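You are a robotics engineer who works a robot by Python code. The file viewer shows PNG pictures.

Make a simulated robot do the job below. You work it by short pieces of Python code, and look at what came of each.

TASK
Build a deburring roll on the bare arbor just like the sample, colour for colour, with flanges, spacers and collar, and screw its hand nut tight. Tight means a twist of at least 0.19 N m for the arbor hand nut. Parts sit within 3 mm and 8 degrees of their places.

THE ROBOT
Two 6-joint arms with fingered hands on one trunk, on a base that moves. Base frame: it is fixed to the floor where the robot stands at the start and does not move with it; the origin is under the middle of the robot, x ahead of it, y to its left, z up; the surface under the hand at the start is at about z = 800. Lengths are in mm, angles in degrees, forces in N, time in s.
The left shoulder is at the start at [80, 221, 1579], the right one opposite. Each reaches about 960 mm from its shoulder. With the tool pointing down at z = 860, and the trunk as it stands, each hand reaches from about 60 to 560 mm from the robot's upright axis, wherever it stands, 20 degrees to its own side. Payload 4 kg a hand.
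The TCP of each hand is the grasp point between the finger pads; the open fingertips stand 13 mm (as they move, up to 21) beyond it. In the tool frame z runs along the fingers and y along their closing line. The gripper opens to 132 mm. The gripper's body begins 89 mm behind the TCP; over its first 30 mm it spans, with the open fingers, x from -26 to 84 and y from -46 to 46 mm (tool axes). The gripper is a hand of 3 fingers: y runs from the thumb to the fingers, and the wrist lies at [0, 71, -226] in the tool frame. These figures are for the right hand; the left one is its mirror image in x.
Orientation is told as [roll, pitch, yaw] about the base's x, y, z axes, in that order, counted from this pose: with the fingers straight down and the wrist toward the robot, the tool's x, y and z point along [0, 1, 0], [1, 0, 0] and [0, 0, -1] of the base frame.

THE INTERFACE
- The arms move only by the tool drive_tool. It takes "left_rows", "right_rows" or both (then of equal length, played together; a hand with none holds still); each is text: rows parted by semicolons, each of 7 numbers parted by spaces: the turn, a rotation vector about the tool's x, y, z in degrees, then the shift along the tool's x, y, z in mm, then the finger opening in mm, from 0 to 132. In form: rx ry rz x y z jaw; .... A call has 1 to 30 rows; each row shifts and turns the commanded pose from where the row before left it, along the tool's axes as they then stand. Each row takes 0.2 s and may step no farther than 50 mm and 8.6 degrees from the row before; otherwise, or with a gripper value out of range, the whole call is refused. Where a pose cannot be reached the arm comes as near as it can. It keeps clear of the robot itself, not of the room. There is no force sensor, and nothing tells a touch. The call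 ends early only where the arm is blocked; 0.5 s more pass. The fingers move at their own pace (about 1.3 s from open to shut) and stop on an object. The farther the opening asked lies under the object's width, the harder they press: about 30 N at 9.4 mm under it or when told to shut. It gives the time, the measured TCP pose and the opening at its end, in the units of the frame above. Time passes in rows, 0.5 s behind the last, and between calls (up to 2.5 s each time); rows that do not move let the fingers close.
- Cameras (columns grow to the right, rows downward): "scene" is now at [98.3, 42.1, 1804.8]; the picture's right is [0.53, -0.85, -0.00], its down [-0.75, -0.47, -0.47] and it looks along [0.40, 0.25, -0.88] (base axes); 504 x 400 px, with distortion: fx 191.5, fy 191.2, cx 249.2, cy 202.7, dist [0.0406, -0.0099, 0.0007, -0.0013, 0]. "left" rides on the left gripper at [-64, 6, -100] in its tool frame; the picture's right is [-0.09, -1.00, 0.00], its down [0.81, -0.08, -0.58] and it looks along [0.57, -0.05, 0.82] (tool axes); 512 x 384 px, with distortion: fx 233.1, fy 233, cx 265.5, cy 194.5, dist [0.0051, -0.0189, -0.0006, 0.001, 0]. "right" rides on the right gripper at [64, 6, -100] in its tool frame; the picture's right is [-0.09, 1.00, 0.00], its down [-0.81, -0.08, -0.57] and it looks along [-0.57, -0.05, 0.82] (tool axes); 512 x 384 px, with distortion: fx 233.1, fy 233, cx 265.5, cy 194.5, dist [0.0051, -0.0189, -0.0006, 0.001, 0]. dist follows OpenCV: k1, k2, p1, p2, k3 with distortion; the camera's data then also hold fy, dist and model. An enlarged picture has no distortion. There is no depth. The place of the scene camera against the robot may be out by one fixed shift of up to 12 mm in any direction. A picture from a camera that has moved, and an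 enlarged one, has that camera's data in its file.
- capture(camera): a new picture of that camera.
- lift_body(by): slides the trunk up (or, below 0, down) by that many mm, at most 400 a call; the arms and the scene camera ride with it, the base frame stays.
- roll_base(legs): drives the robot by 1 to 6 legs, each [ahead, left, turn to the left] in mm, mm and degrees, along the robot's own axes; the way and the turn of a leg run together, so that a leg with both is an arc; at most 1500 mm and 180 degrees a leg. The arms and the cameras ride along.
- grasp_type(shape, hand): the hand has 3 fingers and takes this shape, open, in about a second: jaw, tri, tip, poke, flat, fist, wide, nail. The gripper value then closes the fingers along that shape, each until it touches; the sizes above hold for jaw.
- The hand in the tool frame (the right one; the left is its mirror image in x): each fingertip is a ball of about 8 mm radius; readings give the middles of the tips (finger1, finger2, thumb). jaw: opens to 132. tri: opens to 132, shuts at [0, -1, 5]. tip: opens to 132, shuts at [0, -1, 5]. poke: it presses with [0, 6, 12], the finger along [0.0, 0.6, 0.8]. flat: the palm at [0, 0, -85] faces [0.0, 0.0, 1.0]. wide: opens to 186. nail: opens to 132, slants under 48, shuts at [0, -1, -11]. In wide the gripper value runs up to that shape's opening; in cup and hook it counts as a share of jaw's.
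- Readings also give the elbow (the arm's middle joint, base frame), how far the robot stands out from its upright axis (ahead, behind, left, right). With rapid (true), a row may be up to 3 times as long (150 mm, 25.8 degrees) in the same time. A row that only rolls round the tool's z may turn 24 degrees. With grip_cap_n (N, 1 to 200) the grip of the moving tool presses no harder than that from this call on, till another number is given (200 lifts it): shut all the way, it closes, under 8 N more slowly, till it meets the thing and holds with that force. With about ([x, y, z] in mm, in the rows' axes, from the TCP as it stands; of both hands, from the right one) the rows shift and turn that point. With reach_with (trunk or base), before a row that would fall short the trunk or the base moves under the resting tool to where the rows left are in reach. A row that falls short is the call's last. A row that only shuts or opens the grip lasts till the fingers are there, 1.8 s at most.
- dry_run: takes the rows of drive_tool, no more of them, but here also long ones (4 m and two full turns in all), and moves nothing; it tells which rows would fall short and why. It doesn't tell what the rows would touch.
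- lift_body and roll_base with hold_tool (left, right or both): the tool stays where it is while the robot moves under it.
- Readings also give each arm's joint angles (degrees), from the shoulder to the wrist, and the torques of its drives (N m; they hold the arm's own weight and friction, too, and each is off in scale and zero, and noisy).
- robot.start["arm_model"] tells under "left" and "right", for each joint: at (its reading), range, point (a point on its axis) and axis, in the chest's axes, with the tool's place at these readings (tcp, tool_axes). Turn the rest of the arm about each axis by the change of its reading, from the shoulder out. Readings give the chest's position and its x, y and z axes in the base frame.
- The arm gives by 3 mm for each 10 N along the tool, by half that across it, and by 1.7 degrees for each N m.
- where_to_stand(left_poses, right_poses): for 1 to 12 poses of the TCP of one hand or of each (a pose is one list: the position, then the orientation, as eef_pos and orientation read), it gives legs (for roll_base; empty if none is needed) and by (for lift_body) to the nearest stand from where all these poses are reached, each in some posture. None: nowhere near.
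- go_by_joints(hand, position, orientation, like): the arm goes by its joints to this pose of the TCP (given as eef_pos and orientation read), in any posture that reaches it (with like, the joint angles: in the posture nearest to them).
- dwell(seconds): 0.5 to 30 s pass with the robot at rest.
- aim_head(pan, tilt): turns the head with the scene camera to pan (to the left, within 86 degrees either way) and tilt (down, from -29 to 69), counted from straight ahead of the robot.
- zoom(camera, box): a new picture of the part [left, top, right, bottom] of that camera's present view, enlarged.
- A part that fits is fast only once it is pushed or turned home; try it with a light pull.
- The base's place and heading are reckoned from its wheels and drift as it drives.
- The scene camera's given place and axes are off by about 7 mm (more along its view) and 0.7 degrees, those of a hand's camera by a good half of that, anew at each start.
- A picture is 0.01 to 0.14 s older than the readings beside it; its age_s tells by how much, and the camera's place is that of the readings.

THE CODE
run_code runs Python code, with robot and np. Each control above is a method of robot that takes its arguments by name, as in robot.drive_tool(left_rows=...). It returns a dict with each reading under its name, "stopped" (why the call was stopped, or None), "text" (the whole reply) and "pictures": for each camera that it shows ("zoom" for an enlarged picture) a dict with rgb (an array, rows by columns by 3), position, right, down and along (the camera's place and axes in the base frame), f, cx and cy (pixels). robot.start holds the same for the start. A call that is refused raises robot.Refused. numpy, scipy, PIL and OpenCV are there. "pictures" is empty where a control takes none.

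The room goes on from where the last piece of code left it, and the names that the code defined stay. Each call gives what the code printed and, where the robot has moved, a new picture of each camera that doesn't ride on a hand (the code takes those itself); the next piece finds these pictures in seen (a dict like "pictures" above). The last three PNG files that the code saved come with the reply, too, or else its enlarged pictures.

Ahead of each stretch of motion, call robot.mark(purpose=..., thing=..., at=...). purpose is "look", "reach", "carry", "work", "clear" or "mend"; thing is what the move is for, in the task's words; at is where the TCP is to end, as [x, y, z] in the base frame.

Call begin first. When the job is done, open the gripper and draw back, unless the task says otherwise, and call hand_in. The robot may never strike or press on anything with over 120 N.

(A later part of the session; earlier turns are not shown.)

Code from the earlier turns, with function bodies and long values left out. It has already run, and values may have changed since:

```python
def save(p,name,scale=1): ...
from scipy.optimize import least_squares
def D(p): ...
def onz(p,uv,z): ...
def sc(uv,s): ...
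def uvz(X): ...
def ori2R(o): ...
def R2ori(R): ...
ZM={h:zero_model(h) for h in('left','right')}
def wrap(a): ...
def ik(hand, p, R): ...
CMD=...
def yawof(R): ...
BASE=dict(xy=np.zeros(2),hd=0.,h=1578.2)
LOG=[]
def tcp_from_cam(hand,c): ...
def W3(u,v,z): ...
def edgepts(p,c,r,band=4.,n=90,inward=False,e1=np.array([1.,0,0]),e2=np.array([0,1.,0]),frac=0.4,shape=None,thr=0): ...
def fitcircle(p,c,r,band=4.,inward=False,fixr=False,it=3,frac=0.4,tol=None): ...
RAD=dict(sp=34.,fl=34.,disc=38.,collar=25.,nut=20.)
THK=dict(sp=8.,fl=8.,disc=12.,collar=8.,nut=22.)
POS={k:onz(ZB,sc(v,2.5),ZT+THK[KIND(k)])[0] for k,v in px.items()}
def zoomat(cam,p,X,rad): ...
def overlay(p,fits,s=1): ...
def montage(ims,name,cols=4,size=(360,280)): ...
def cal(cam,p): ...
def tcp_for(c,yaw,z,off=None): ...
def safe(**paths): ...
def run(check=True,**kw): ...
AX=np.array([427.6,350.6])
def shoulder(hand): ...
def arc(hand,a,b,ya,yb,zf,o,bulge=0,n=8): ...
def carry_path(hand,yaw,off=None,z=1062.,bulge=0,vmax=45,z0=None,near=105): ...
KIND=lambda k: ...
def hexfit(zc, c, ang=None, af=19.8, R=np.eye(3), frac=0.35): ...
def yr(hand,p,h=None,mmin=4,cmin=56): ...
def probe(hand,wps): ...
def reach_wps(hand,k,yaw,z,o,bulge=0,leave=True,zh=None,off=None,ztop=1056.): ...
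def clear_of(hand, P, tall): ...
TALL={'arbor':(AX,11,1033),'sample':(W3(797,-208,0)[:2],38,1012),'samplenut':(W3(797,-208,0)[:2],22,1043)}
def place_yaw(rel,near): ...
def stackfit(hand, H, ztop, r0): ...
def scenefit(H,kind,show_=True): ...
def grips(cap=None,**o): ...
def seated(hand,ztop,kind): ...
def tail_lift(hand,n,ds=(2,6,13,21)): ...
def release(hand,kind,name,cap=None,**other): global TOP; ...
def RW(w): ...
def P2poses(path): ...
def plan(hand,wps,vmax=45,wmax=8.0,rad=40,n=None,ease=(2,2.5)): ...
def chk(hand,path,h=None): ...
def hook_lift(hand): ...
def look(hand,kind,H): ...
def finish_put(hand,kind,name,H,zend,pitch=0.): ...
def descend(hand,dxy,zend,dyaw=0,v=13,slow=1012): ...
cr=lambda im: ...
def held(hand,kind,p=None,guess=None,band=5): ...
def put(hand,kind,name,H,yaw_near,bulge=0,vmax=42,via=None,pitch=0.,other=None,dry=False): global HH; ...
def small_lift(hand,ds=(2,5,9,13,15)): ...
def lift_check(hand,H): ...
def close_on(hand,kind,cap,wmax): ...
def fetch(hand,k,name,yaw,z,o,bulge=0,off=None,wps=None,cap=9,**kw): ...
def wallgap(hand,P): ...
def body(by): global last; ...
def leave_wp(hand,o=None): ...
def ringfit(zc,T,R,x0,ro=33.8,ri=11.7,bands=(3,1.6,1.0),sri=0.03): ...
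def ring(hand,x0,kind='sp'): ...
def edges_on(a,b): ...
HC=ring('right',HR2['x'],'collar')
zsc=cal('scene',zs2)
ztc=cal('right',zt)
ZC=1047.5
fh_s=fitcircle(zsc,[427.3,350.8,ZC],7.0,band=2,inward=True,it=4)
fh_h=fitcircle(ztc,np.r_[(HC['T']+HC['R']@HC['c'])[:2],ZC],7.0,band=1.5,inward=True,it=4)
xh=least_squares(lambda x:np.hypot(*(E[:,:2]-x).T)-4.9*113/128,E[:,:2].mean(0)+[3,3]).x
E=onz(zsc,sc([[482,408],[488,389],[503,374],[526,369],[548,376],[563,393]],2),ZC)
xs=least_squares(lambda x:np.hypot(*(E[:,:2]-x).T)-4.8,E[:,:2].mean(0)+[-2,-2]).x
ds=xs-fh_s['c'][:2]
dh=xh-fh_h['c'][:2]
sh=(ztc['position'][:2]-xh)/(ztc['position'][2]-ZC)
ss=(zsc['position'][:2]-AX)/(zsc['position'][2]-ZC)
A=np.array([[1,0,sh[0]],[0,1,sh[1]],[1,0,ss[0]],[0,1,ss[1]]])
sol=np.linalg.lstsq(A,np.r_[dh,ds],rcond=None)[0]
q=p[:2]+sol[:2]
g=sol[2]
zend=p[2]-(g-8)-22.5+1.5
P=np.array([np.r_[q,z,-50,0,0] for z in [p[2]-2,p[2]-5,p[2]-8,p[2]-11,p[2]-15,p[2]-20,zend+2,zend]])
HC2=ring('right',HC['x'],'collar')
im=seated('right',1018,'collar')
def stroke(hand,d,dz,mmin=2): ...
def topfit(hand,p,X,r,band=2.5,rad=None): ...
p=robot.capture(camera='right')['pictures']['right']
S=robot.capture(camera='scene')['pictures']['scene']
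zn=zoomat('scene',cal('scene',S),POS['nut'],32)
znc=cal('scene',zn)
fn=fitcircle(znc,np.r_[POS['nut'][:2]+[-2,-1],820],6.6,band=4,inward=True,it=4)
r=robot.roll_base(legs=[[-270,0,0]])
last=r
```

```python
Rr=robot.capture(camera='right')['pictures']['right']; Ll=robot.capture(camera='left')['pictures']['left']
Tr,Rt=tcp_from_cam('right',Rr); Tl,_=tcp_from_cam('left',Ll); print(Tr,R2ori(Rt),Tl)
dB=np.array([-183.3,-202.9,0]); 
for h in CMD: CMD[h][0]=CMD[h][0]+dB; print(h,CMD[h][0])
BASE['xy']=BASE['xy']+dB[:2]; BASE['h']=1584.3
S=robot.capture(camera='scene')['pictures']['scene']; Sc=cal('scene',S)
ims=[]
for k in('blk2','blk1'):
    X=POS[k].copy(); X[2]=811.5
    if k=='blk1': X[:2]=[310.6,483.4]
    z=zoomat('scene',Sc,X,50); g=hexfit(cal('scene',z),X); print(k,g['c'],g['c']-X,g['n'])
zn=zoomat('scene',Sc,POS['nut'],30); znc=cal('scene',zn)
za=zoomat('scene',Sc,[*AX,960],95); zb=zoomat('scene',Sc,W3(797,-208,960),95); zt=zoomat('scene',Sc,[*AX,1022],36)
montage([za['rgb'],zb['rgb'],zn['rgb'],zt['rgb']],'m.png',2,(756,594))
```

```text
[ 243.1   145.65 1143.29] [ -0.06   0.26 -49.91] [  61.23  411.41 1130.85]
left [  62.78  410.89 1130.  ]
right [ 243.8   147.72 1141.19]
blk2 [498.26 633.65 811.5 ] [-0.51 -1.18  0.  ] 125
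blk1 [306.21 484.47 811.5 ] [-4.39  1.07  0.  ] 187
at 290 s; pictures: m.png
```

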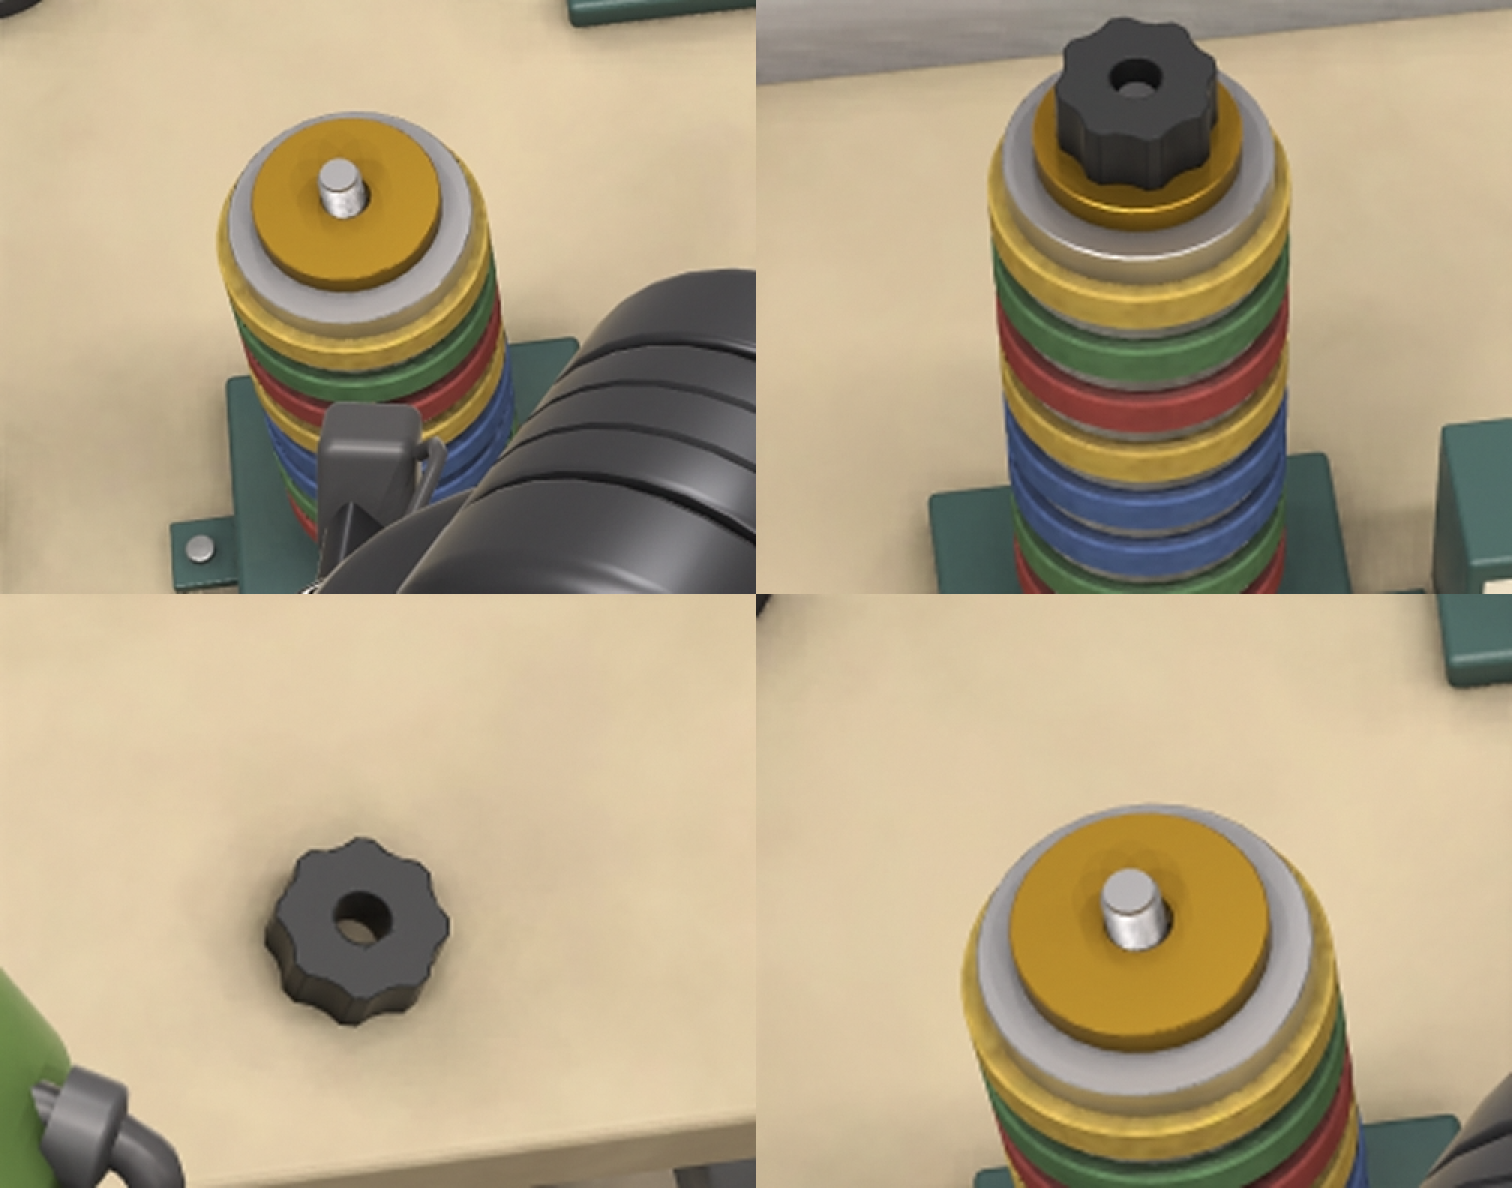

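```python
CMD['right'][0]=CMD['right'][0]+[0,-0.5,0]
ztc=cal('scene',zt); fs=fitcircle(ztc,[*AX,1032.5],4.9,band=3,it=4); fc=fitcircle(ztc,[*AX,1018],25.75,band=3,it=4); print('stud',fs['c'],fs['r'],'collar',fc['c'],fc['r'])
g=onz(znc,[[(362-0)/1.5,(917-594)/1.5]],820)[0]; fn=fitcircle(znc,g,6.6,band=2,inward=True,it=4); print('nut hole',fn['c'],fn['r'],fn['n'])
def lobes(zc,c,arc_=None):
    E=edgepts(zc,c,18.8,band=3.0,n=240,frac=0.3,thr=1.0); d=E[:,:2]-c[:2]; a=np.arctan2(d[:,1],d[:,0]); r_=np.hypot(*d.T)
    if arc_ is not None: k=np.abs(wrap(np.degrees(a)-arc_[0]))<arc_[1]; a,r_,E=a[k],r_[k],E[k]
    f=lambda x:r_-(x[0]+x[1]*np.cos(8*a)+x[2]*np.sin(8*a))
    x=least_squares(f,[18.8,0,0],loss='cauchy',f_scale=0.4).x; ok=np.abs(f(x))<0.8
    return dict(ph=np.degrees(np.arctan2(x[2],x[1]))/8%45,r=x[0],amp=np.hypot(x[1],x[2]),uv=E[ok,3:],bad=E[~ok,3:])
lb=lobes(znc,fn['c']); print(lb['ph'],lb['r'],lb['amp'],len(lb['uv']))
montage([overlay(zn,[fn,lb],2),overlay(zt,[fs,fc],2)],'m.png',2,(756,594))
NUT=fn['c'].copy(); AX2=fs['c'][:2].copy()
def yr2(hand,p,mmin=2):
    ys=np.arange(-200,80,1.); c=chk(hand,[np.r_[p,y,0] for y in ys]); out=[]
    for y,q in zip(ys,c):
        if np.isfinite(q[4]) and min(115-abs(q[8]),172-abs(q[9]),164-abs(q[7]),q[6]-18)>=mmin and q[10]>48:
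            if out and y-out[-1][1]<=1: out[-1][1]=y
            else: out.append([y,y])
    return out
print(np.linalg.norm(shoulder('right')-AX2),[(z,yr2('right',[*AX2,z])) for z in(1062,1046,1034)],yr2('right',[*NUT[:2],817]))
```

```text
stud [ 425.43  351.18 1032.5 ] 4.878134128521714 collar [ 426.33  351.75 1018.  ] 25.672572251547358
nut hole [583.74  52.84 820.  ] 6.8227350596354635 82
37.13383200141119 18.59191415068277 1.3365364356330902 153
571.1174658869816 [(1062, [[np.float64(-200.0), np.float64(-112.0)], [np.float64(-95.0), np.float64(16.0)]]), (1046, [[np.float64(-200.0), np.float64(-112.0)], [np.float64(-95.0), np.float64(23.0)]]), (1034, [[np.float64(-200.0), np.float64(-112.0)], [np.float64(-95.0), np.float64(33.0)]])] [[np.float64(-200.0), np.float64(-143.0)], [np.float64(-134.0), np.float64(79.0)]]
at 290 s; pictures: m.png
```

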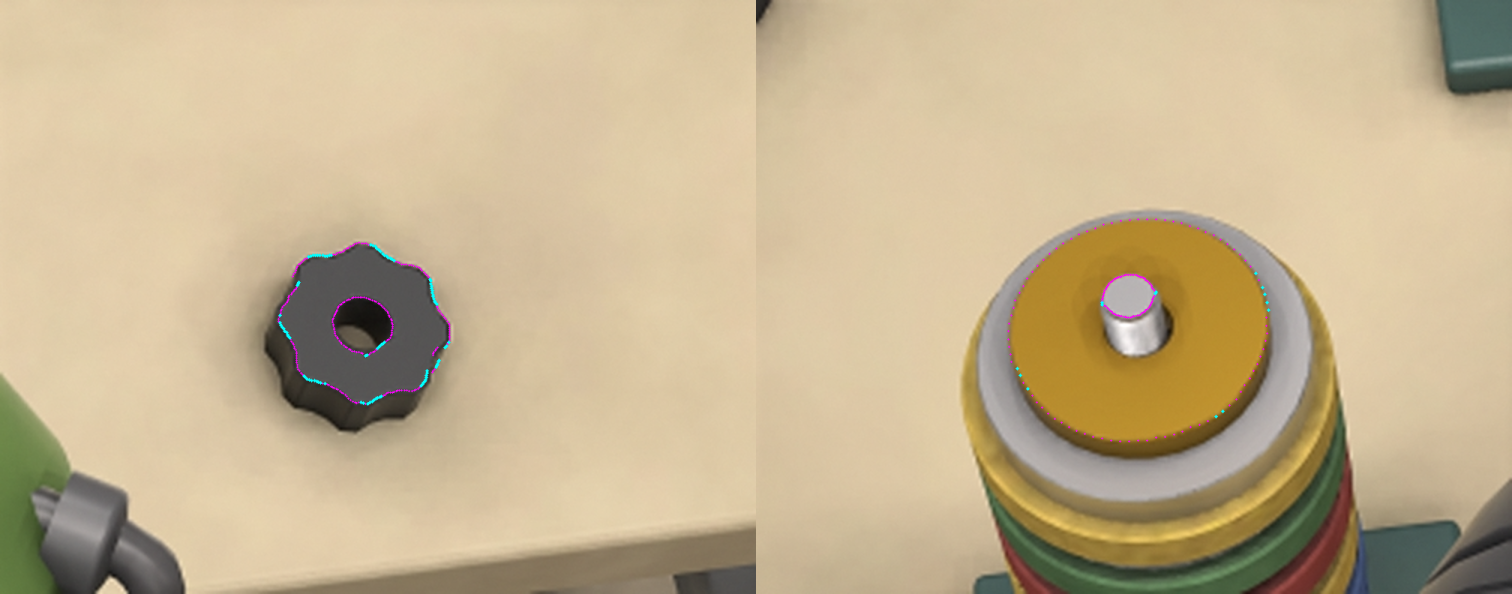

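```python
AX_old=AX.copy(); AX=np.array([425.8,351.7]); TALL['arbor']=(AX,8,1033); TALL['stack']=(AX,38,1018)
THK['nut']=20.; RAD['nut']=20.
tN=tcp_for(NUT,-52.9,817.0,off=[0,0.5,0])
wr=[(430,90,1020,-52,58),(tN[0],tN[1],885,-52.9,56),(*tN,-52.9,56)]
P=plan('right',wr,ease=(3,5),rad=60); print(clear_of('right',P,TALL),chk('right',P)[:,-2:].min(0))
robot.mark(purpose='reach',thing='hand nut',at=tN.tolist())
r=run(right=P,grip_cap_n=14)
def nutlook(guess,show_=True):
    p=robot.capture(camera='right')['pictures']['right']; T,R=tcp_from_cam('right',p); c=T+R@np.array(guess,float)
    z=zoomat('right',cal('right',p),c,30); zc=cal('right',z); f=fitcircle(zc,c,6.7,band=2.5,inward=True,it=4)
    y=yawof(R); lb=lobes(zc,f['c'],arc_=(y-90,50)); ct=R.T@(f['c']-T)
    print('nut hole(tool)',ct,'r',round(f['r'],2),f['n'],'lobe rel',round((lb['ph']-y+22.5)%45-22.5,1),'r',round(lb['r'],2),len(lb['uv']),'| tcp-cmd',T-CMD['right'][0])
    return dict(c=ct,T=T,R=R,p=p,z=z,zc=zc,ph=lb['ph'],im=overlay(z,[f,lb]),f=f)
HN=nutlook([0,0.5,-3]); montage([HN['p']['rgb'],HN['im']],'m.png',2,(700,525))
```

```text
{'arbor': 184, 'sample': 301, 'samplenut': 317, 'sign0': 263, 'sign1': 255, 'sign2': 250, 'sign3': 247, 'stack': 157} [126.24  16.24]
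right rows 16 min margin 16.2 nan 0
t 294.2 stopped None chest [77.0, -105.8, 1584.0] base [78.2, -107.5, 48.2]
right pos [582.4  54.2 816.2] ori [-0.2, 0.1, -52.6] w 56.2 | meas-cmd [-1.04  0.96 -0.8 ] q [18.2, 7.4, 0.0, 58.6, 41.2, -76.3, 68.9]
nut hole(tool) [ 1.9   2.48 -3.01] r 6.76 76 lobe rel -3.1 r 18.55 67 | tcp-cmd [-1.14  1.74  0.18]
at 294 s; pictures: scene, m.png
```

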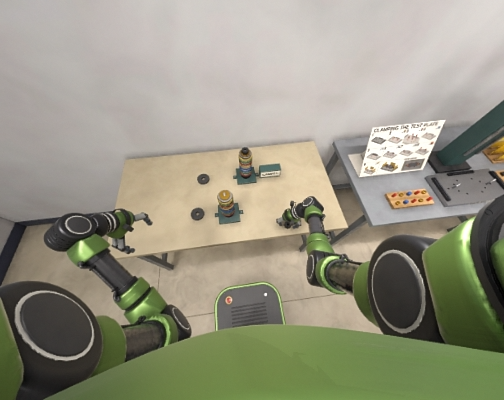

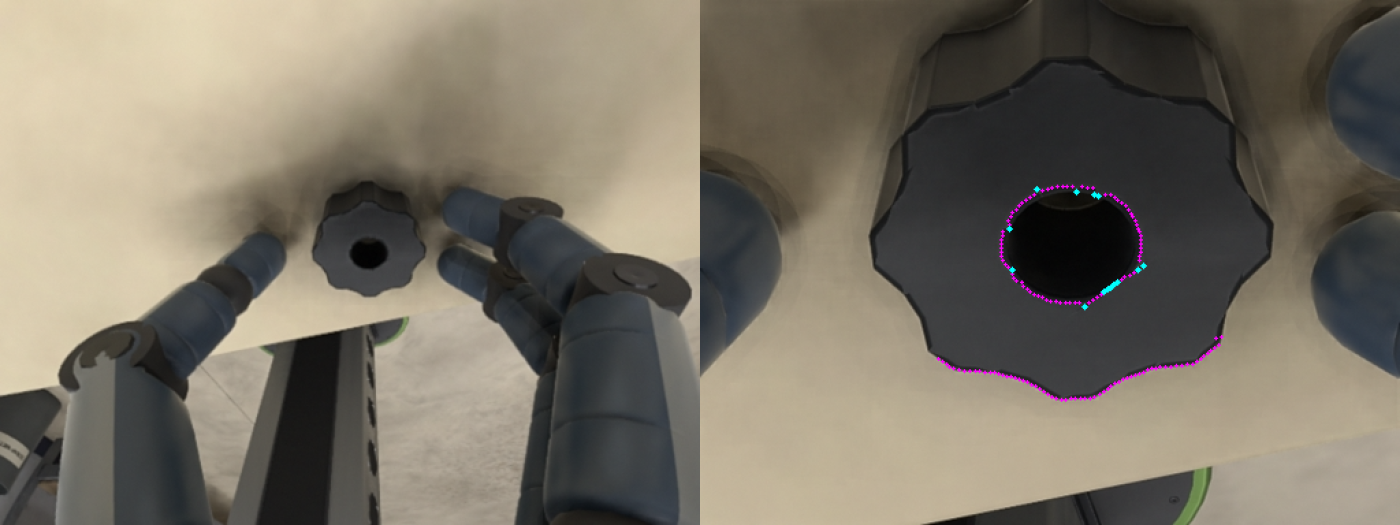

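```python
p=CMD['right'][0]+CMD['right'][1]@[1.9,2.0,0]; y=-55.
r=run(right=np.array([np.r_[p[:2],817,y,50,0]]+[np.r_[p[:2],817,y,0,0]]*3),check=False,grip_cap_n=14); print(r['right_fingertips'])
HN=nutlook([0,0.5,-3]); im0=HN['im']
assert 26<r['right_gripper_width']<38
YS=14.; R=ori2R([0,0,YS]); t=np.r_[AX+[0.7,-1.0]-(R@HN['c'])[:2],1058.]
p=CMD['right'][0]
wps=[(p[0],p[1],880,y,0),(*W3(500,-260,1030),-25,0),(*W3(530,-150,1066),2,0),(t[0],t[1],1066,YS,0),(*t,YS,0)]
P=plan('right',wps,vmax=42,rad=[40,50,40,6],ease=(3,5)); print(clear_of('right',P,TALL),chk('right',P)[:,-2:].min(0)); print(P[-5:,:4]); print(safe(right=P))
montage([im0],'m.png',1,(700,525))
```

```text
t 296.2 stopped None chest [77.0, -105.8, 1584.0] base [78.2, -107.5, 48.2]
right pos [585.4  54.2 817.2] ori [-0.2, 0.1, -54.7] w 31.6 | meas-cmd [-0.76  1.41  0.2 ] q [18.4, 7.3, 0.0, 58.7, 41.6, -75.3, 70.4]
[[12.2, 23.3, 4.7], [-11.4, 23.9, 6.3], [0.1, -24.2, 4.1]]
nut hole(tool) [-0.1   1.63 -3.  ] r 6.78 75 lobe rel -1.7 r 18.5 66 | tcp-cmd [-1.61  2.25  0.99]
{'arbor': 34, 'sample': 182, 'samplenut': 187, 'sign0': 265, 'sign1': 257, 'sign2': 251, 'sign3': 248, 'stack': 27} [218.     0.22]
[[ 459.1   302.64 1064.83    3.97]
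 [ 442.78  325.62 1066.      8.92]
 [ 430.98  341.97 1066.     12.27]
 [ 425.02  350.23 1062.02   13.96]
 [ 424.9   350.4  1058.     14.  ]]
right rows 16 min margin 0.2 nan 0
right hand would fall short: row 12 (row 12: joint 5 at its end (1 is at the shoulder); short by 11.0 mm and 2.0 degrees; another posture of the arm reaches the last pose; with reach_with the robot looks for a place from which the rows are in reach)
right fingertips at the last pose, as now bent (base frame): [[445.0, 369.0, 1054.0], [450.0, 346.0, 1053.0], [401.0, 346.0, 1055.0]]
False
at 296 s; pictures: scene, m.png
```

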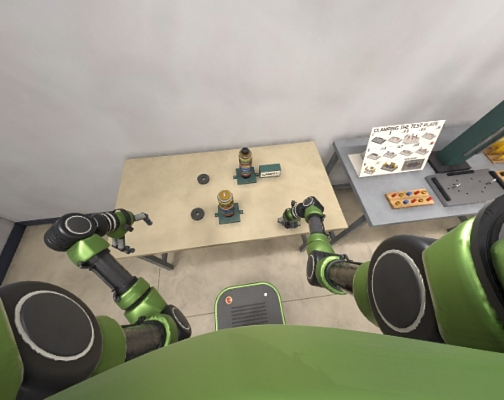

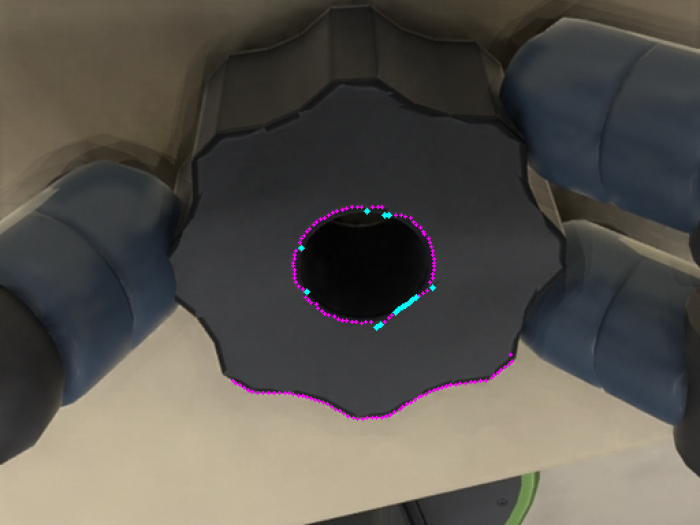

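```python
print(CMD['right'][0], yawof(CMD['right'][1]), CMD['right'][2], HN['c'])
```

```text
[586.16  52.79 817.  ] -55.0 0.0 [-0.1   1.63 -3.  ]
at 296 s; pictures: none, as the robot has not moved
```

```python
p0,p1=CMD['right'][0][:2]
def mk(YS,y1,y2,z1=1030):
    R=ori2R([0,0,YS]); t=np.r_[AX+[0.7,-1.0]-(R@HN['c'])[:2],1058]
    wps=[(p0,p1,880,-55,0),(*W3(500,-260,z1),y1,0),(*W3(530,-150,1066),y2,0),(t[0],t[1],1066,YS,0),(*t,YS,0)]
    return plan('right',wps),t,wps
print(uvz(np.r_[p0,p1,817]),uvz(np.r_[AX,1000]))
for YS,y1,y2 in [(10,-40,-15),(5,-40,-20),(10,-45,-25)]:
    P,t,wps=mk(YS,y1,y2); print(YS,y1,y2,len(P),t); print(safe(right=P),clear_of('right',P,TALL))
    if YS==10 and y1==-40: print(chk('right',P).round(0))
```

```text
[[ 432.85 -398.77  817.  ]] [[ 546.56  -79.19 1000.  ]]
10 -40 -15 15 [ 424.88  350.51 1058.  ]
right rows 15 min margin 4.3 nan 0
True {'arbor': 26, 'sample': 185, 'samplenut': 190, 'sign0': 266, 'sign1': 258, 'sign2': 252, 'sign3': 249, 'stack': 27}
[[ 586.   53.  828.  -55.   18.    7.   60.   42.  -76.   72.  238.   39.]
 [ 585.   55.  860.  -55.   17.    5.   69.   41.  -81.   77.  223.   34.]
 [ 579.   72.  899.  -53.   15.    4.   78.   40.  -86.   82.  214.   29.]
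 [ 567.  100.  929.  -50.   10.    4.   82.   40.  -89.   86.  217.   26.]
 [ 556.  128.  959.  -47.    6.    6.   85.   40.  -92.   90.  224.   23.]
 [ 544.  157.  989.  -44.    2.    8.   88.   40.  -94.   94.  235.   21.]
 [ 531.  186. 1018.  -40.   -1.   11.   89.   41.  -97.   96.  250.   18.]
 [ 513.  219. 1038.  -34.   -6.   15.   87.   41. -100.   96.  268.   15.]
 [ 494.  249. 1050.  -26.  -10.   19.   83.   41. -103.   93.  286.   12.]
 [ 476.  277. 1060.  -18.  -13.   23.   79.   41. -105.   90.  304.   10.]
 [ 461.  300. 1064.  -11.  -16.   27.   74.   41. -108.   85.  320.    7.]
 [ 447.  320. 1066.   -3.  -18.   30.   68.   40. -109.   79.  336.    6.]
 [ 435.  337. 1065.    4.  -20.   34.   61.   38. -111.   73.  350.    4.]
 [ 427.  348. 1063.    9.  -22.   37.   57.   37. -111.   69.  360.    4.]
 [ 425.  351. 1058.   10.  -22.   37.   54.   37. -110.   68.  363.    5.]]
5 -40 -20 15 [ 424.87  350.66 1058.  ]
right rows 15 min margin 6.5 nan 0
True {'arbor': 23, 'sample': 186, 'samplenut': 191, 'sign0': 266, 'sign1': 258, 'sign2': 252, 'sign3': 249, 'stack': 27}
10 -45 -25 16 [ 424.88  350.51 1058.  ]
right rows 16 min margin 4.5 nan 0
True {'arbor': 22, 'sample': 185, 'samplenut': 191, 'sign0': 266, 'sign1': 258, 'sign2': 252, 'sign3': 249, 'stack': 27}
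at 296 s; pictures: scene
```

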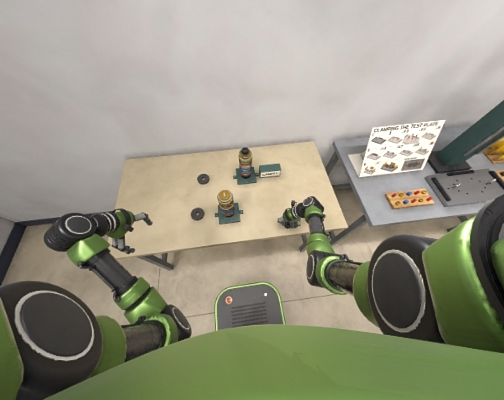

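```python
P,t,wps=mk(10,-40,-15)
robot.mark(purpose='carry',thing='hand nut',at=[float(t[0]),float(t[1]),1046.])
r=run(right=P)
N1=nutlook(HN['c'])
save(N1['p']['rgb'],'h.png') if False else None
from PIL import Image
Image.fromarray(N1['p']['rgb']).resize((1024,768)).save('h.png'); 
im=N1['im']; (im if isinstance(im,Image.Image) else Image.fromarray(im)).save('n.png')
print(N1['T'],R2ori(N1['R']))
```

```text
right rows 15 min margin 4.3 nan 0
t 299.7 stopped None chest [77.2, -104.0, 1583.5] base [78.2, -107.5, 48.2]
right pos [ 424.8  352.  1059.1] ori [0.1, 0.5, 10.0] w 31.6 | meas-cmd [-0.08  1.49  1.1 ] q [-21.9, 35.4, 0.0, 58.5, 37.4, -111.7, 68.8]
nut hole(tool) [ 0.19  1.22 -3.  ] r 6.77 66 lobe rel -2.2 r 18.34 66 | tcp-cmd [-2.65  1.78  1.04]
[ 422.23  352.29 1059.04] [0.21 0.59 9.82]
at 300 s; pictures: scene, h.png, n.png
```

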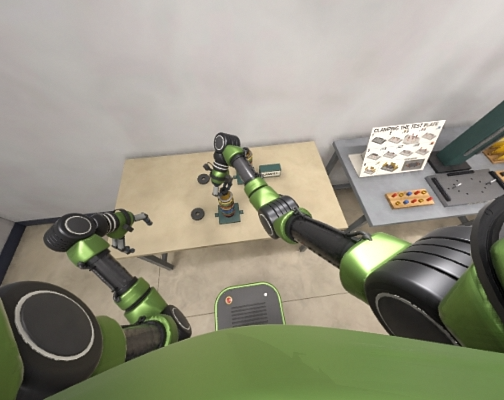

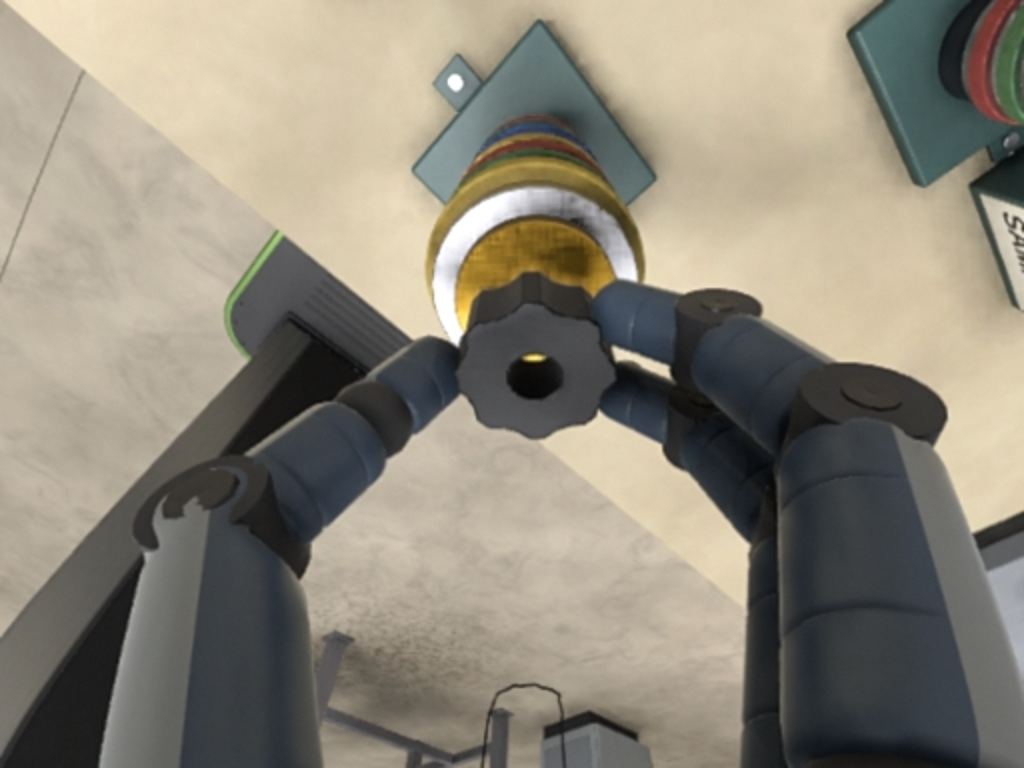

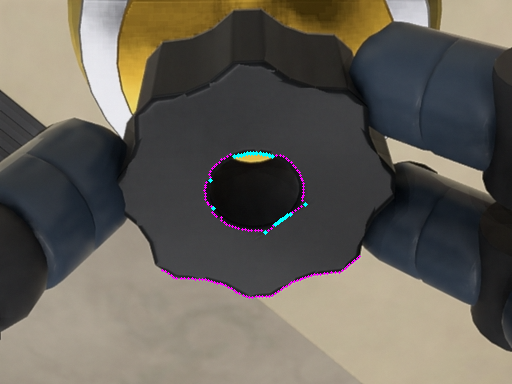

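```python
def relook(guess=None):
    N=nutlook(HN['c'] if guess is None else guess); p=N['p']; T,R=N['T'],N['R']; out={}; ims=[]
    nb=T+R@(N['c']+[0,0,20]); nt=T+R@N['c']
    for nm,zz,rr in(('collar',1017.5,25.75),('flange',1009.5,33.75)):
        f,c,z=topfit('right',p,np.r_[AX+(T-CMD['right'][0])[:2]*0,zz],rr,band=4); 
        zc=cal('right',z); g=fitcircle(zc,f['c'],rr,band=2,fixr=True,it=3)
        print(nm,'free',f['c'].round(2),round(f['r'],2),f['n'],round(f['rms'],2),'scaled',c.round(2),'fixr',g['c'].round(2),g['n'],round(g['rms'],2)); out[nm]=(f,c,g); ims.append(overlay(z,[f]))
    print('nut top',nt.round(2),'bottom',nb.round(2),'T',T.round(2),R2ori(R).round(2))
    N.update(out=out,nb=nb,nt=nt,ims=ims); return N
N1=relook()
s=robot.capture(camera='scene')['pictures']['scene']; zs=zoomat('scene',cal('scene',s),np.r_[AX,1035],60)
montage(N1['ims']+[zs['rgb']],'m.png',2)
```

```text
nut hole(tool) [ 0.19  1.22 -3.  ] r 6.77 66 lobe rel -2.2 r 18.34 66 | tcp-cmd [-2.65  1.78  1.04]
collar free [ 421.87  355.56 1017.5 ] 22.22 36 0.17 scaled [422.53 346.35 995.81] fixr [ 422.32  355.72 1017.5 ] 18 0.19
flange free [ 424.31  354.65 1009.5 ] 29.76 41 0.17 scaled [425.2  346.77 990.15] fixr [ 425.52  352.97 1009.5 ] 36 0.18
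nut top [ 423.43  352.68 1062.02] bottom [ 423.22  352.72 1042.02] T [ 422.23  352.29 1059.04] [0.21 0.59 9.82]
at 300 s; pictures: m.png
```

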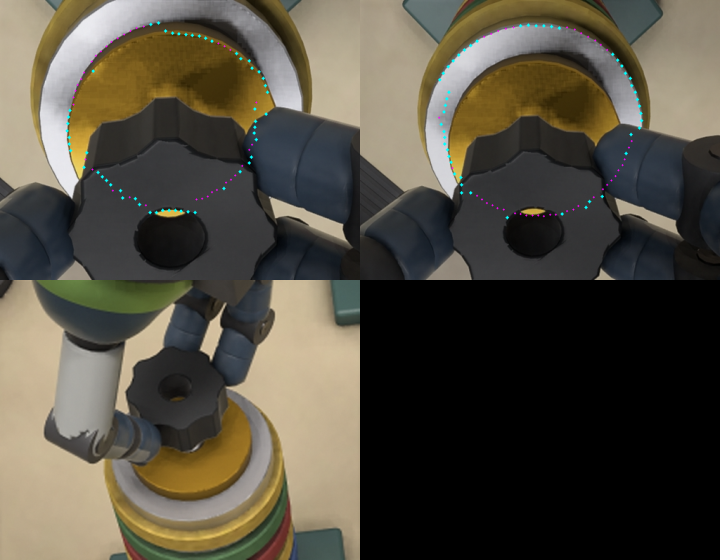

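```python
z=zoomat('right',cal('right',N1['p']),np.r_[AX,1015],42); Image.fromarray(z['rgb']).resize((1024,768),Image.LANCZOS).save('z.png')
zs=zoomat('scene',cal('scene',s),np.r_[AX,1035],45); Image.fromarray(zs['rgb']).resize((1008,800),Image.LANCZOS).save('zs.png')
```

```text
at 300 s; pictures: z.png, zs.png
```

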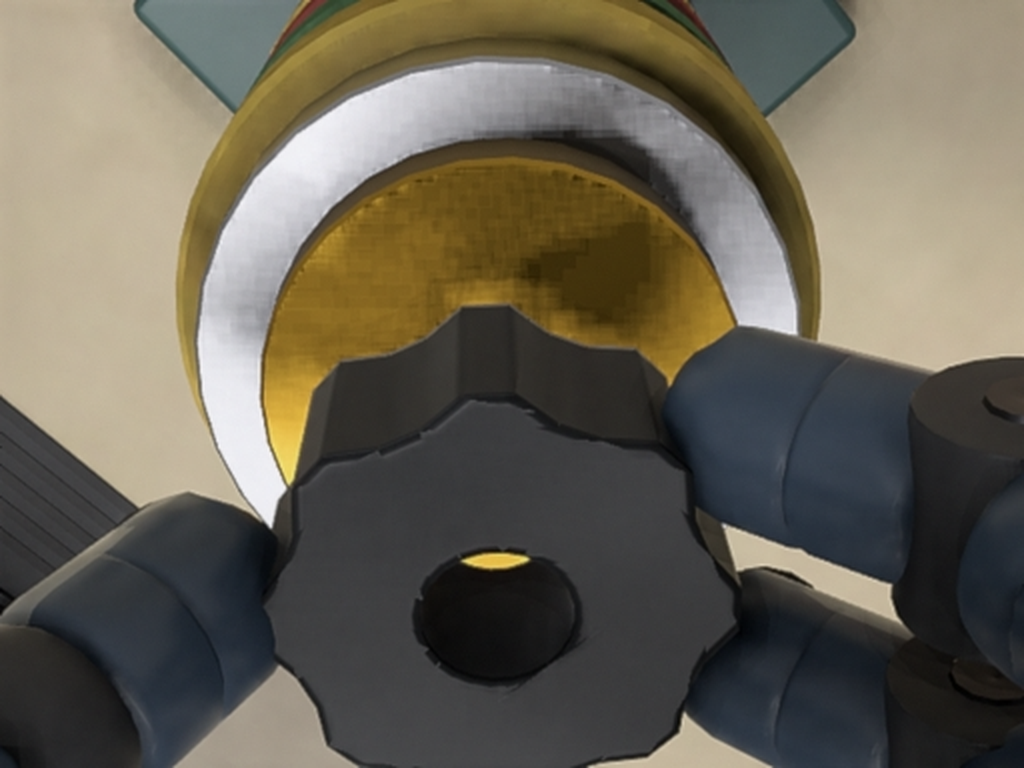

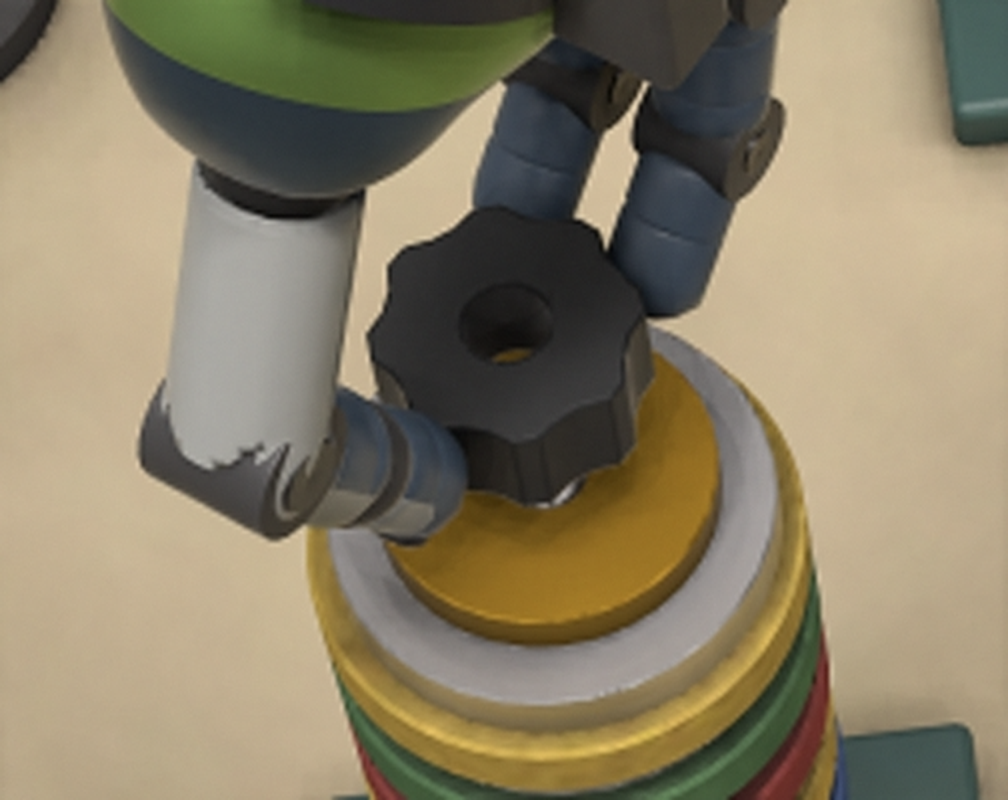

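```python
def arcfit(zc,c,r,a0,a1,band=3.,inward=False,fixr=False,frac=0.4,it=3):
    c=np.array(c,float)
    for k in range(it):
        E=edgepts(zc,c,r,band if k==0 else 1.3,n=180,inward=inward,frac=frac)
        a=np.degrees(np.arctan2(E[:,1]-c[1],E[:,0]-c[0])); E=E[((a-a0)%360)<((a1-a0)%360 or 360)]
        f=lambda x: np.hypot(E[:,0]-x[0],E[:,1]-x[1])-(r if fixr else x[2])
        x=least_squares(f,[c[0],c[1],r],loss='soft_l1',f_scale=0.2).x; x=least_squares(f,x,loss='cauchy',f_scale=0.2).x; c[:2]=x[:2]; r=r if fixr else x[2]
    res=f(x); g=np.abs(res)<0.5
    return dict(c=c,r=r,n=int(g.sum()),rms=float(np.sqrt(np.mean(res[g]**2))),uv=E[g,3:],bad=E[~g,3:])
zc=cal('right',z)
# hand-picked rim points as seeds
def seed(zc,pts,zz,s):
    X=np.array([onz(zc,(np.array(q)+.5)/s-.5,zz) for q in pts]).reshape(len(pts),-1)
    x=least_squares(lambda x:np.hypot(X[:,0]-x[0],X[:,1]-x[1])-x[2],[*X[:,:2].mean(0),25]).x; return np.r_[x[:2],zz],x[2]
c,r_=seed(zc,[(265,400),(290,290),(380,185),(500,157),(620,185),(715,280)],1017.5,2); print(c,r_)
f1=arcfit(zc,c,r_,25,215,band=1.5,frac=0.25); print('collar',f1['c'],f1['r'],f1['n'],f1['rms'])
c,r_=seed(zc,[(225,470),(198,340),(260,175),(500,60),(700,140),(795,300)],1009.5,2); print(c,r_)
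f2=arcfit(zc,c,r_,25,215,band=1.5); print('flange',f2['c'],f2['r'],f2['n'],f2['rms'])
print('nut top',N1['nt'],'bottom',N1['nb'])
zsc=cal('scene',zs); sS=1008/zs['rgb'].shape[1]
c,r_=seed(zsc,[(400,555),(470,610),(540,623),(640,590),(715,500),(705,400)],1018,sS); print(c,r_)
f3=arcfit(zsc,c,r_,190,40,band=1.5,frac=0.25); print('S collar',f3['c'],f3['r'],f3['n'],f3['rms'])
c,r_=seed(zsc,[(332,540),(400,655),(550,703),(700,645),(778,500),(740,390)],1010,sS); print(c,r_)
f4=arcfit(zsc,c,r_,170,40,band=1.5); print('S flange',f4['c'],f4['r'],f4['n'],f4['rms'])
c,r_=seed(zsc,[(460,322),(506,282),(553,322),(506,363)],1062,sS); print(c,r_)
f5=arcfit(zsc,c,r_,0,0,band=1.5,inward=True); print('S hole',f5['c'],f5['r'],f5['n'],f5['rms'])
Image.fromarray(overlay(z,[f1,f2],2)).save('z.png'); Image.fromarray(overlay(zs,[f3,f4,f5],2)).save('zs.png')
print(zc['position'],zsc['position'])
```

```text
[ 424.16  351.59 1017.5 ] 25.292934554036375
collar [ 424.34  350.5  1017.5 ] 25.624711704646288 71 0.17476712656476057
[ 423.8   349.91 1009.5 ] 33.7145502865783
flange [ 424.15  350.27 1009.5 ] 33.7974375047779 90 0.15615449420575336
nut top [ 423.43  352.68 1062.02] bottom [ 423.22  352.72 1042.02]
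[ 426.29  350.86 1018.  ] 25.778931541770326
S collar [ 426.59  351.14 1018.  ] 25.44348317489536 74 0.15927686136901653
[ 425.32  349.75 1010.  ] 33.516307344324815
S flange [ 425.7   350.79 1010.  ] 33.78658821286242 98 0.1655796245047671
[ 424.9   350.67 1062.  ] 6.698412303160872
S hole [ 425.2   350.91 1062.  ] 6.931446794023358 171 0.13601361230671136
[ 417.69  413.46 1153.85] [ 156.82  -34.51 1809.51]
at 300 s; pictures: z.png, zs.png
```

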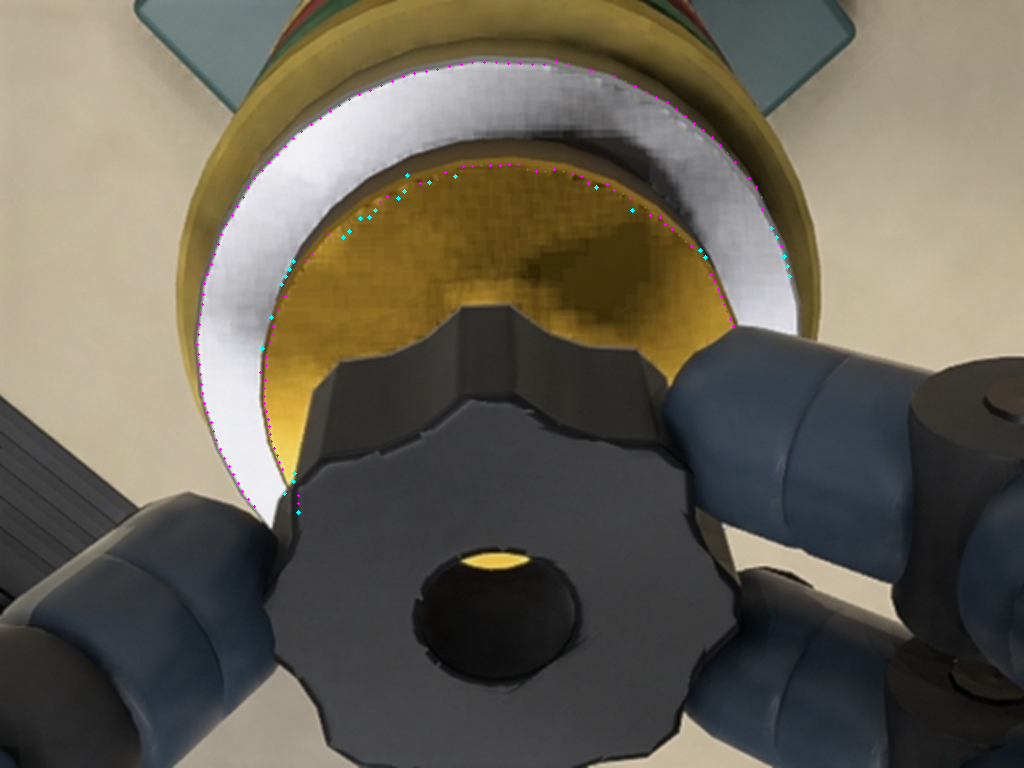

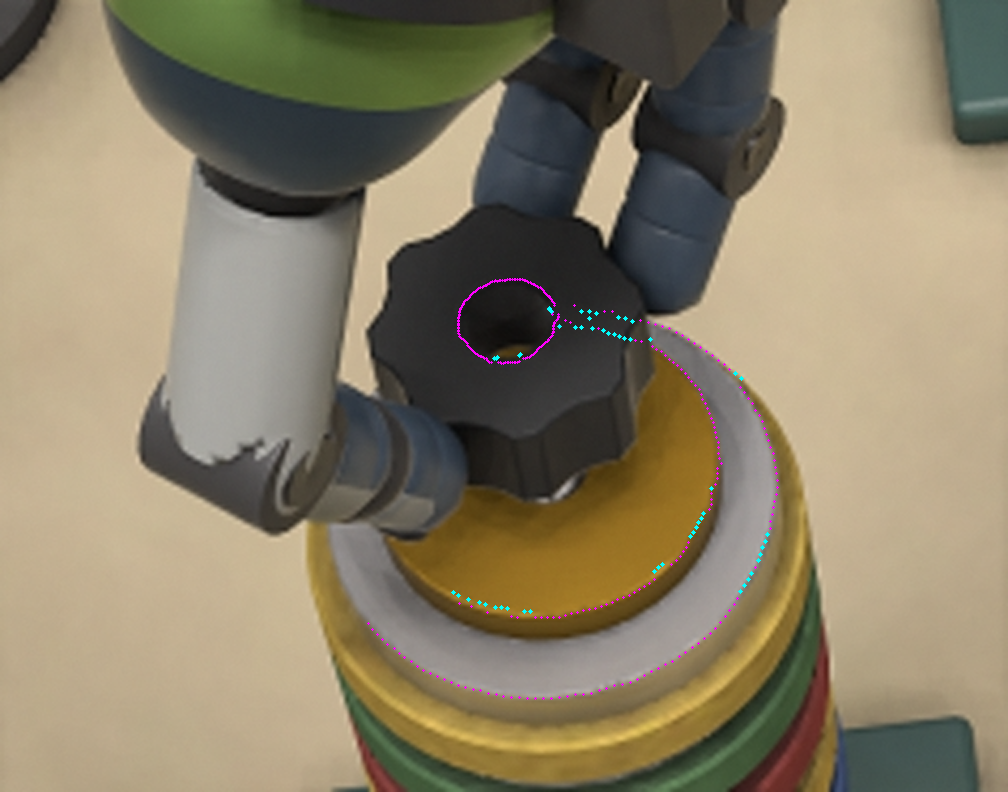

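```python
q=CMD['right'][0].copy(); tgt=np.r_[q[0]+0.8,q[1]-0.4,1044.5]
P=np.array([[tgt[0],tgt[1],zz,10,0,0] for zz in(1054.5,1051,1048.5,1046.3,1044.5)])
r=run(right=P)
def look2(guess=None,name='m.png'):
    N=nutlook(HN['c'] if guess is None else guess); s=robot.capture(camera='scene')['pictures']['scene']
    zs=zoomat('scene',cal('scene',s),np.r_[AX,1030],40); z=zoomat('right',cal('right',N['p']),np.r_[AX,1030],36)
    print('T',N['T'].round(2),R2ori(N['R']).round(2)); N.update(zs=zs,zh=z,s=s)
    Image.fromarray(z['rgb']).resize((1024,768),Image.LANCZOS).save('z.png'); Image.fromarray(zs['rgb']).resize((1008,792),Image.LANCZOS).save('zs.png')
    return N
N2=look2()
print({k:v for k,v in r.items() if 'torq' in k})
```

```text
right rows 5 min margin 5.3 nan 0
t 301.0 stopped None chest [77.2, -104.2, 1583.5] base [78.2, -107.5, 48.2]
right pos [ 423.5  351.5 1045.8] ori [0.1, 0.5, 10.0] w 31.6 | meas-cmd [-2.18  1.39  1.3 ] q [-21.9, 35.6, 0.0, 55.9, 36.9, -109.8, 67.3]
nut hole(tool) [ 0.2   1.22 -3.  ] r 6.78 78 lobe rel -2.2 r 18.4 66 | tcp-cmd [-0.97  3.74  0.67]
T [ 424.71  353.86 1045.17] [0.17 0.51 9.85]
{'left_joint torques': [-0.33, 6.1, 0.83, 6.91, 0.33, 0.33, 0.0], 'right_joint torques': [-0.47, 26.07, -2.48, 4.19, 0.53, 0.12, -0.09]}
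at 301 s; pictures: scene, z.png, zs.png
```

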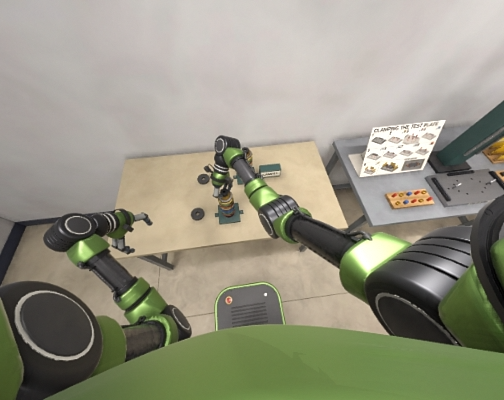

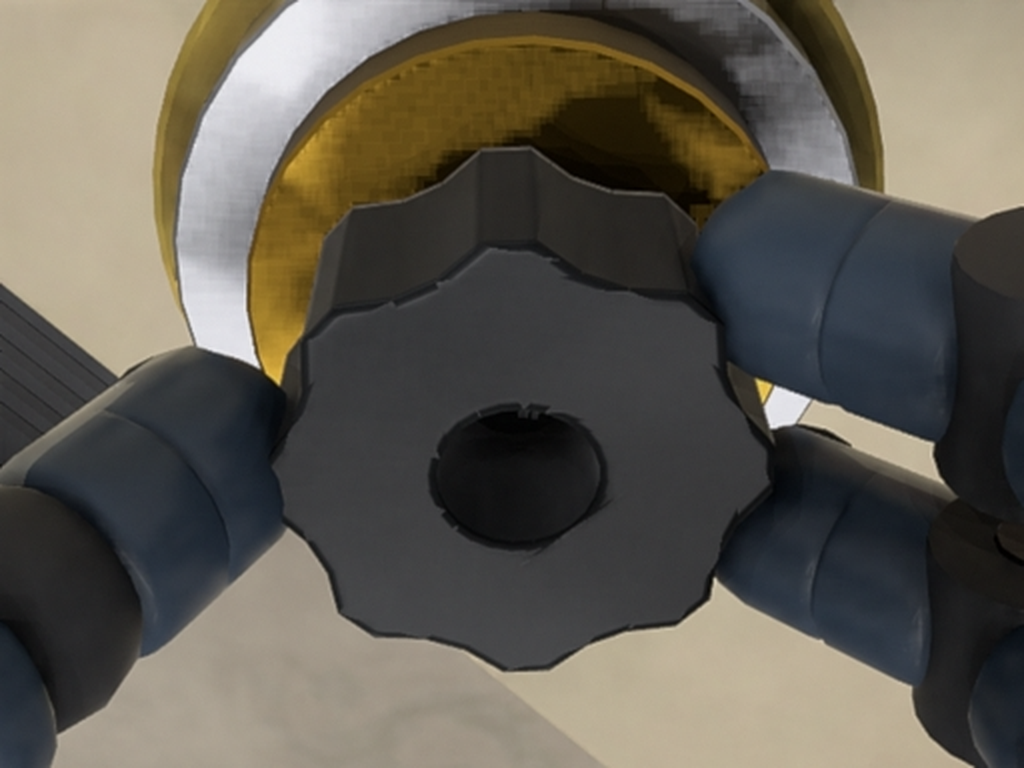

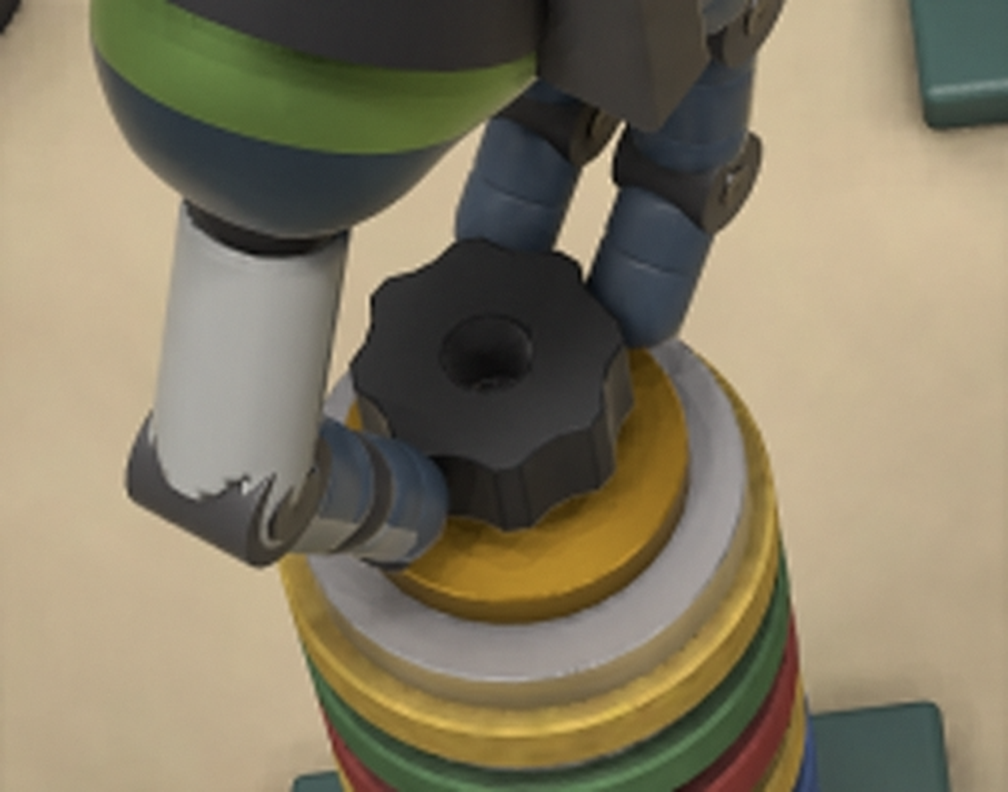

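```python
for c_,rd in LOG[-3:]: print(c_['right'][0].round(1),rd['right_joint torques'],rd.get('right_eef_pos'))
print([k for k in last if k!='pictures'])
def meas(N,verbose=True,guess=None):
    zc=cal('right',N['zh']); zsc=cal('scene',N['zs']); y=yawof(N['R']); T=N['T']
    nt=T+N['R']@N['c']
    f2=arcfit(zc,np.r_[nt[:2],1009.5],33.8,y+20,y+200,band=3.5,frac=0.5)
    f4=arcfit(zsc,[425.7,350.8,1010],33.8,190,20,band=2.5)
    if verbose: print('hand flange',f2['c'].round(2),round(f2['r'],2),f2['n'],'nut top',nt.round(2),'| scene flange',f4['c'].round(2),round(f4['r'],2),f4['n'])
    return f2,f4,zc,zsc
f2,f4,zc,zsc=meas(N2)
f5=arcfit(zsc,[425.5,351,1048.5],6.9,0,0,band=2,inward=True); print('S hole',f5['c'],f5['r'],f5['n'],f5['rms'])
montage([overlay(N2['zh'],[f2]),overlay(N2['zs'],[f4,f5])],'m.png',2)
```

```text
[586.2  52.8 817. ] [-0.58, 14.16, -2.68, 3.24, 0.54, -0.02, 0.03] [585.4, 54.2, 817.2]
[ 424.9  350.5 1058. ] [-0.57, 26.12, -1.64, 3.66, 0.63, 0.02, -0.01] [424.8, 352.0, 1059.1]
[ 425.7  350.1 1044.5] [-0.47, 26.07, -2.48, 4.19, 0.53, 0.12, -0.09] [423.5, 351.5, 1045.8]
['stopped', 'text', 't', 'left_eef_pos', 'left_orientation', 'left_gripper_width', 'left_shape', 'left_fingertips', 'left_joint angles', 'left_joint torques', 'left_elbow', 'right_eef_pos', 'right_orientation', 'right_gripper_width', 'right_shape', 'right_fingertips', 'right_joint angles', 'right_joint torques', 'right_elbow', "right joints allow a turn about the tool's z of", 'trunk travel left (down, up)', 'robot x, y, heading', 'stands out', 'chest position', 'chest axes', 'head pan, tilt']
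hand flange [ 426.48  352.15 1009.5 ] 33.64 45 nut top [ 425.9   354.26 1048.16] | scene flange [ 425.68  350.95 1010.  ] 33.88 77
S hole [ 425.35  350.98 1048.5 ] 6.855216864215293 174 0.2065140538301362
at 301 s; pictures: m.png
```

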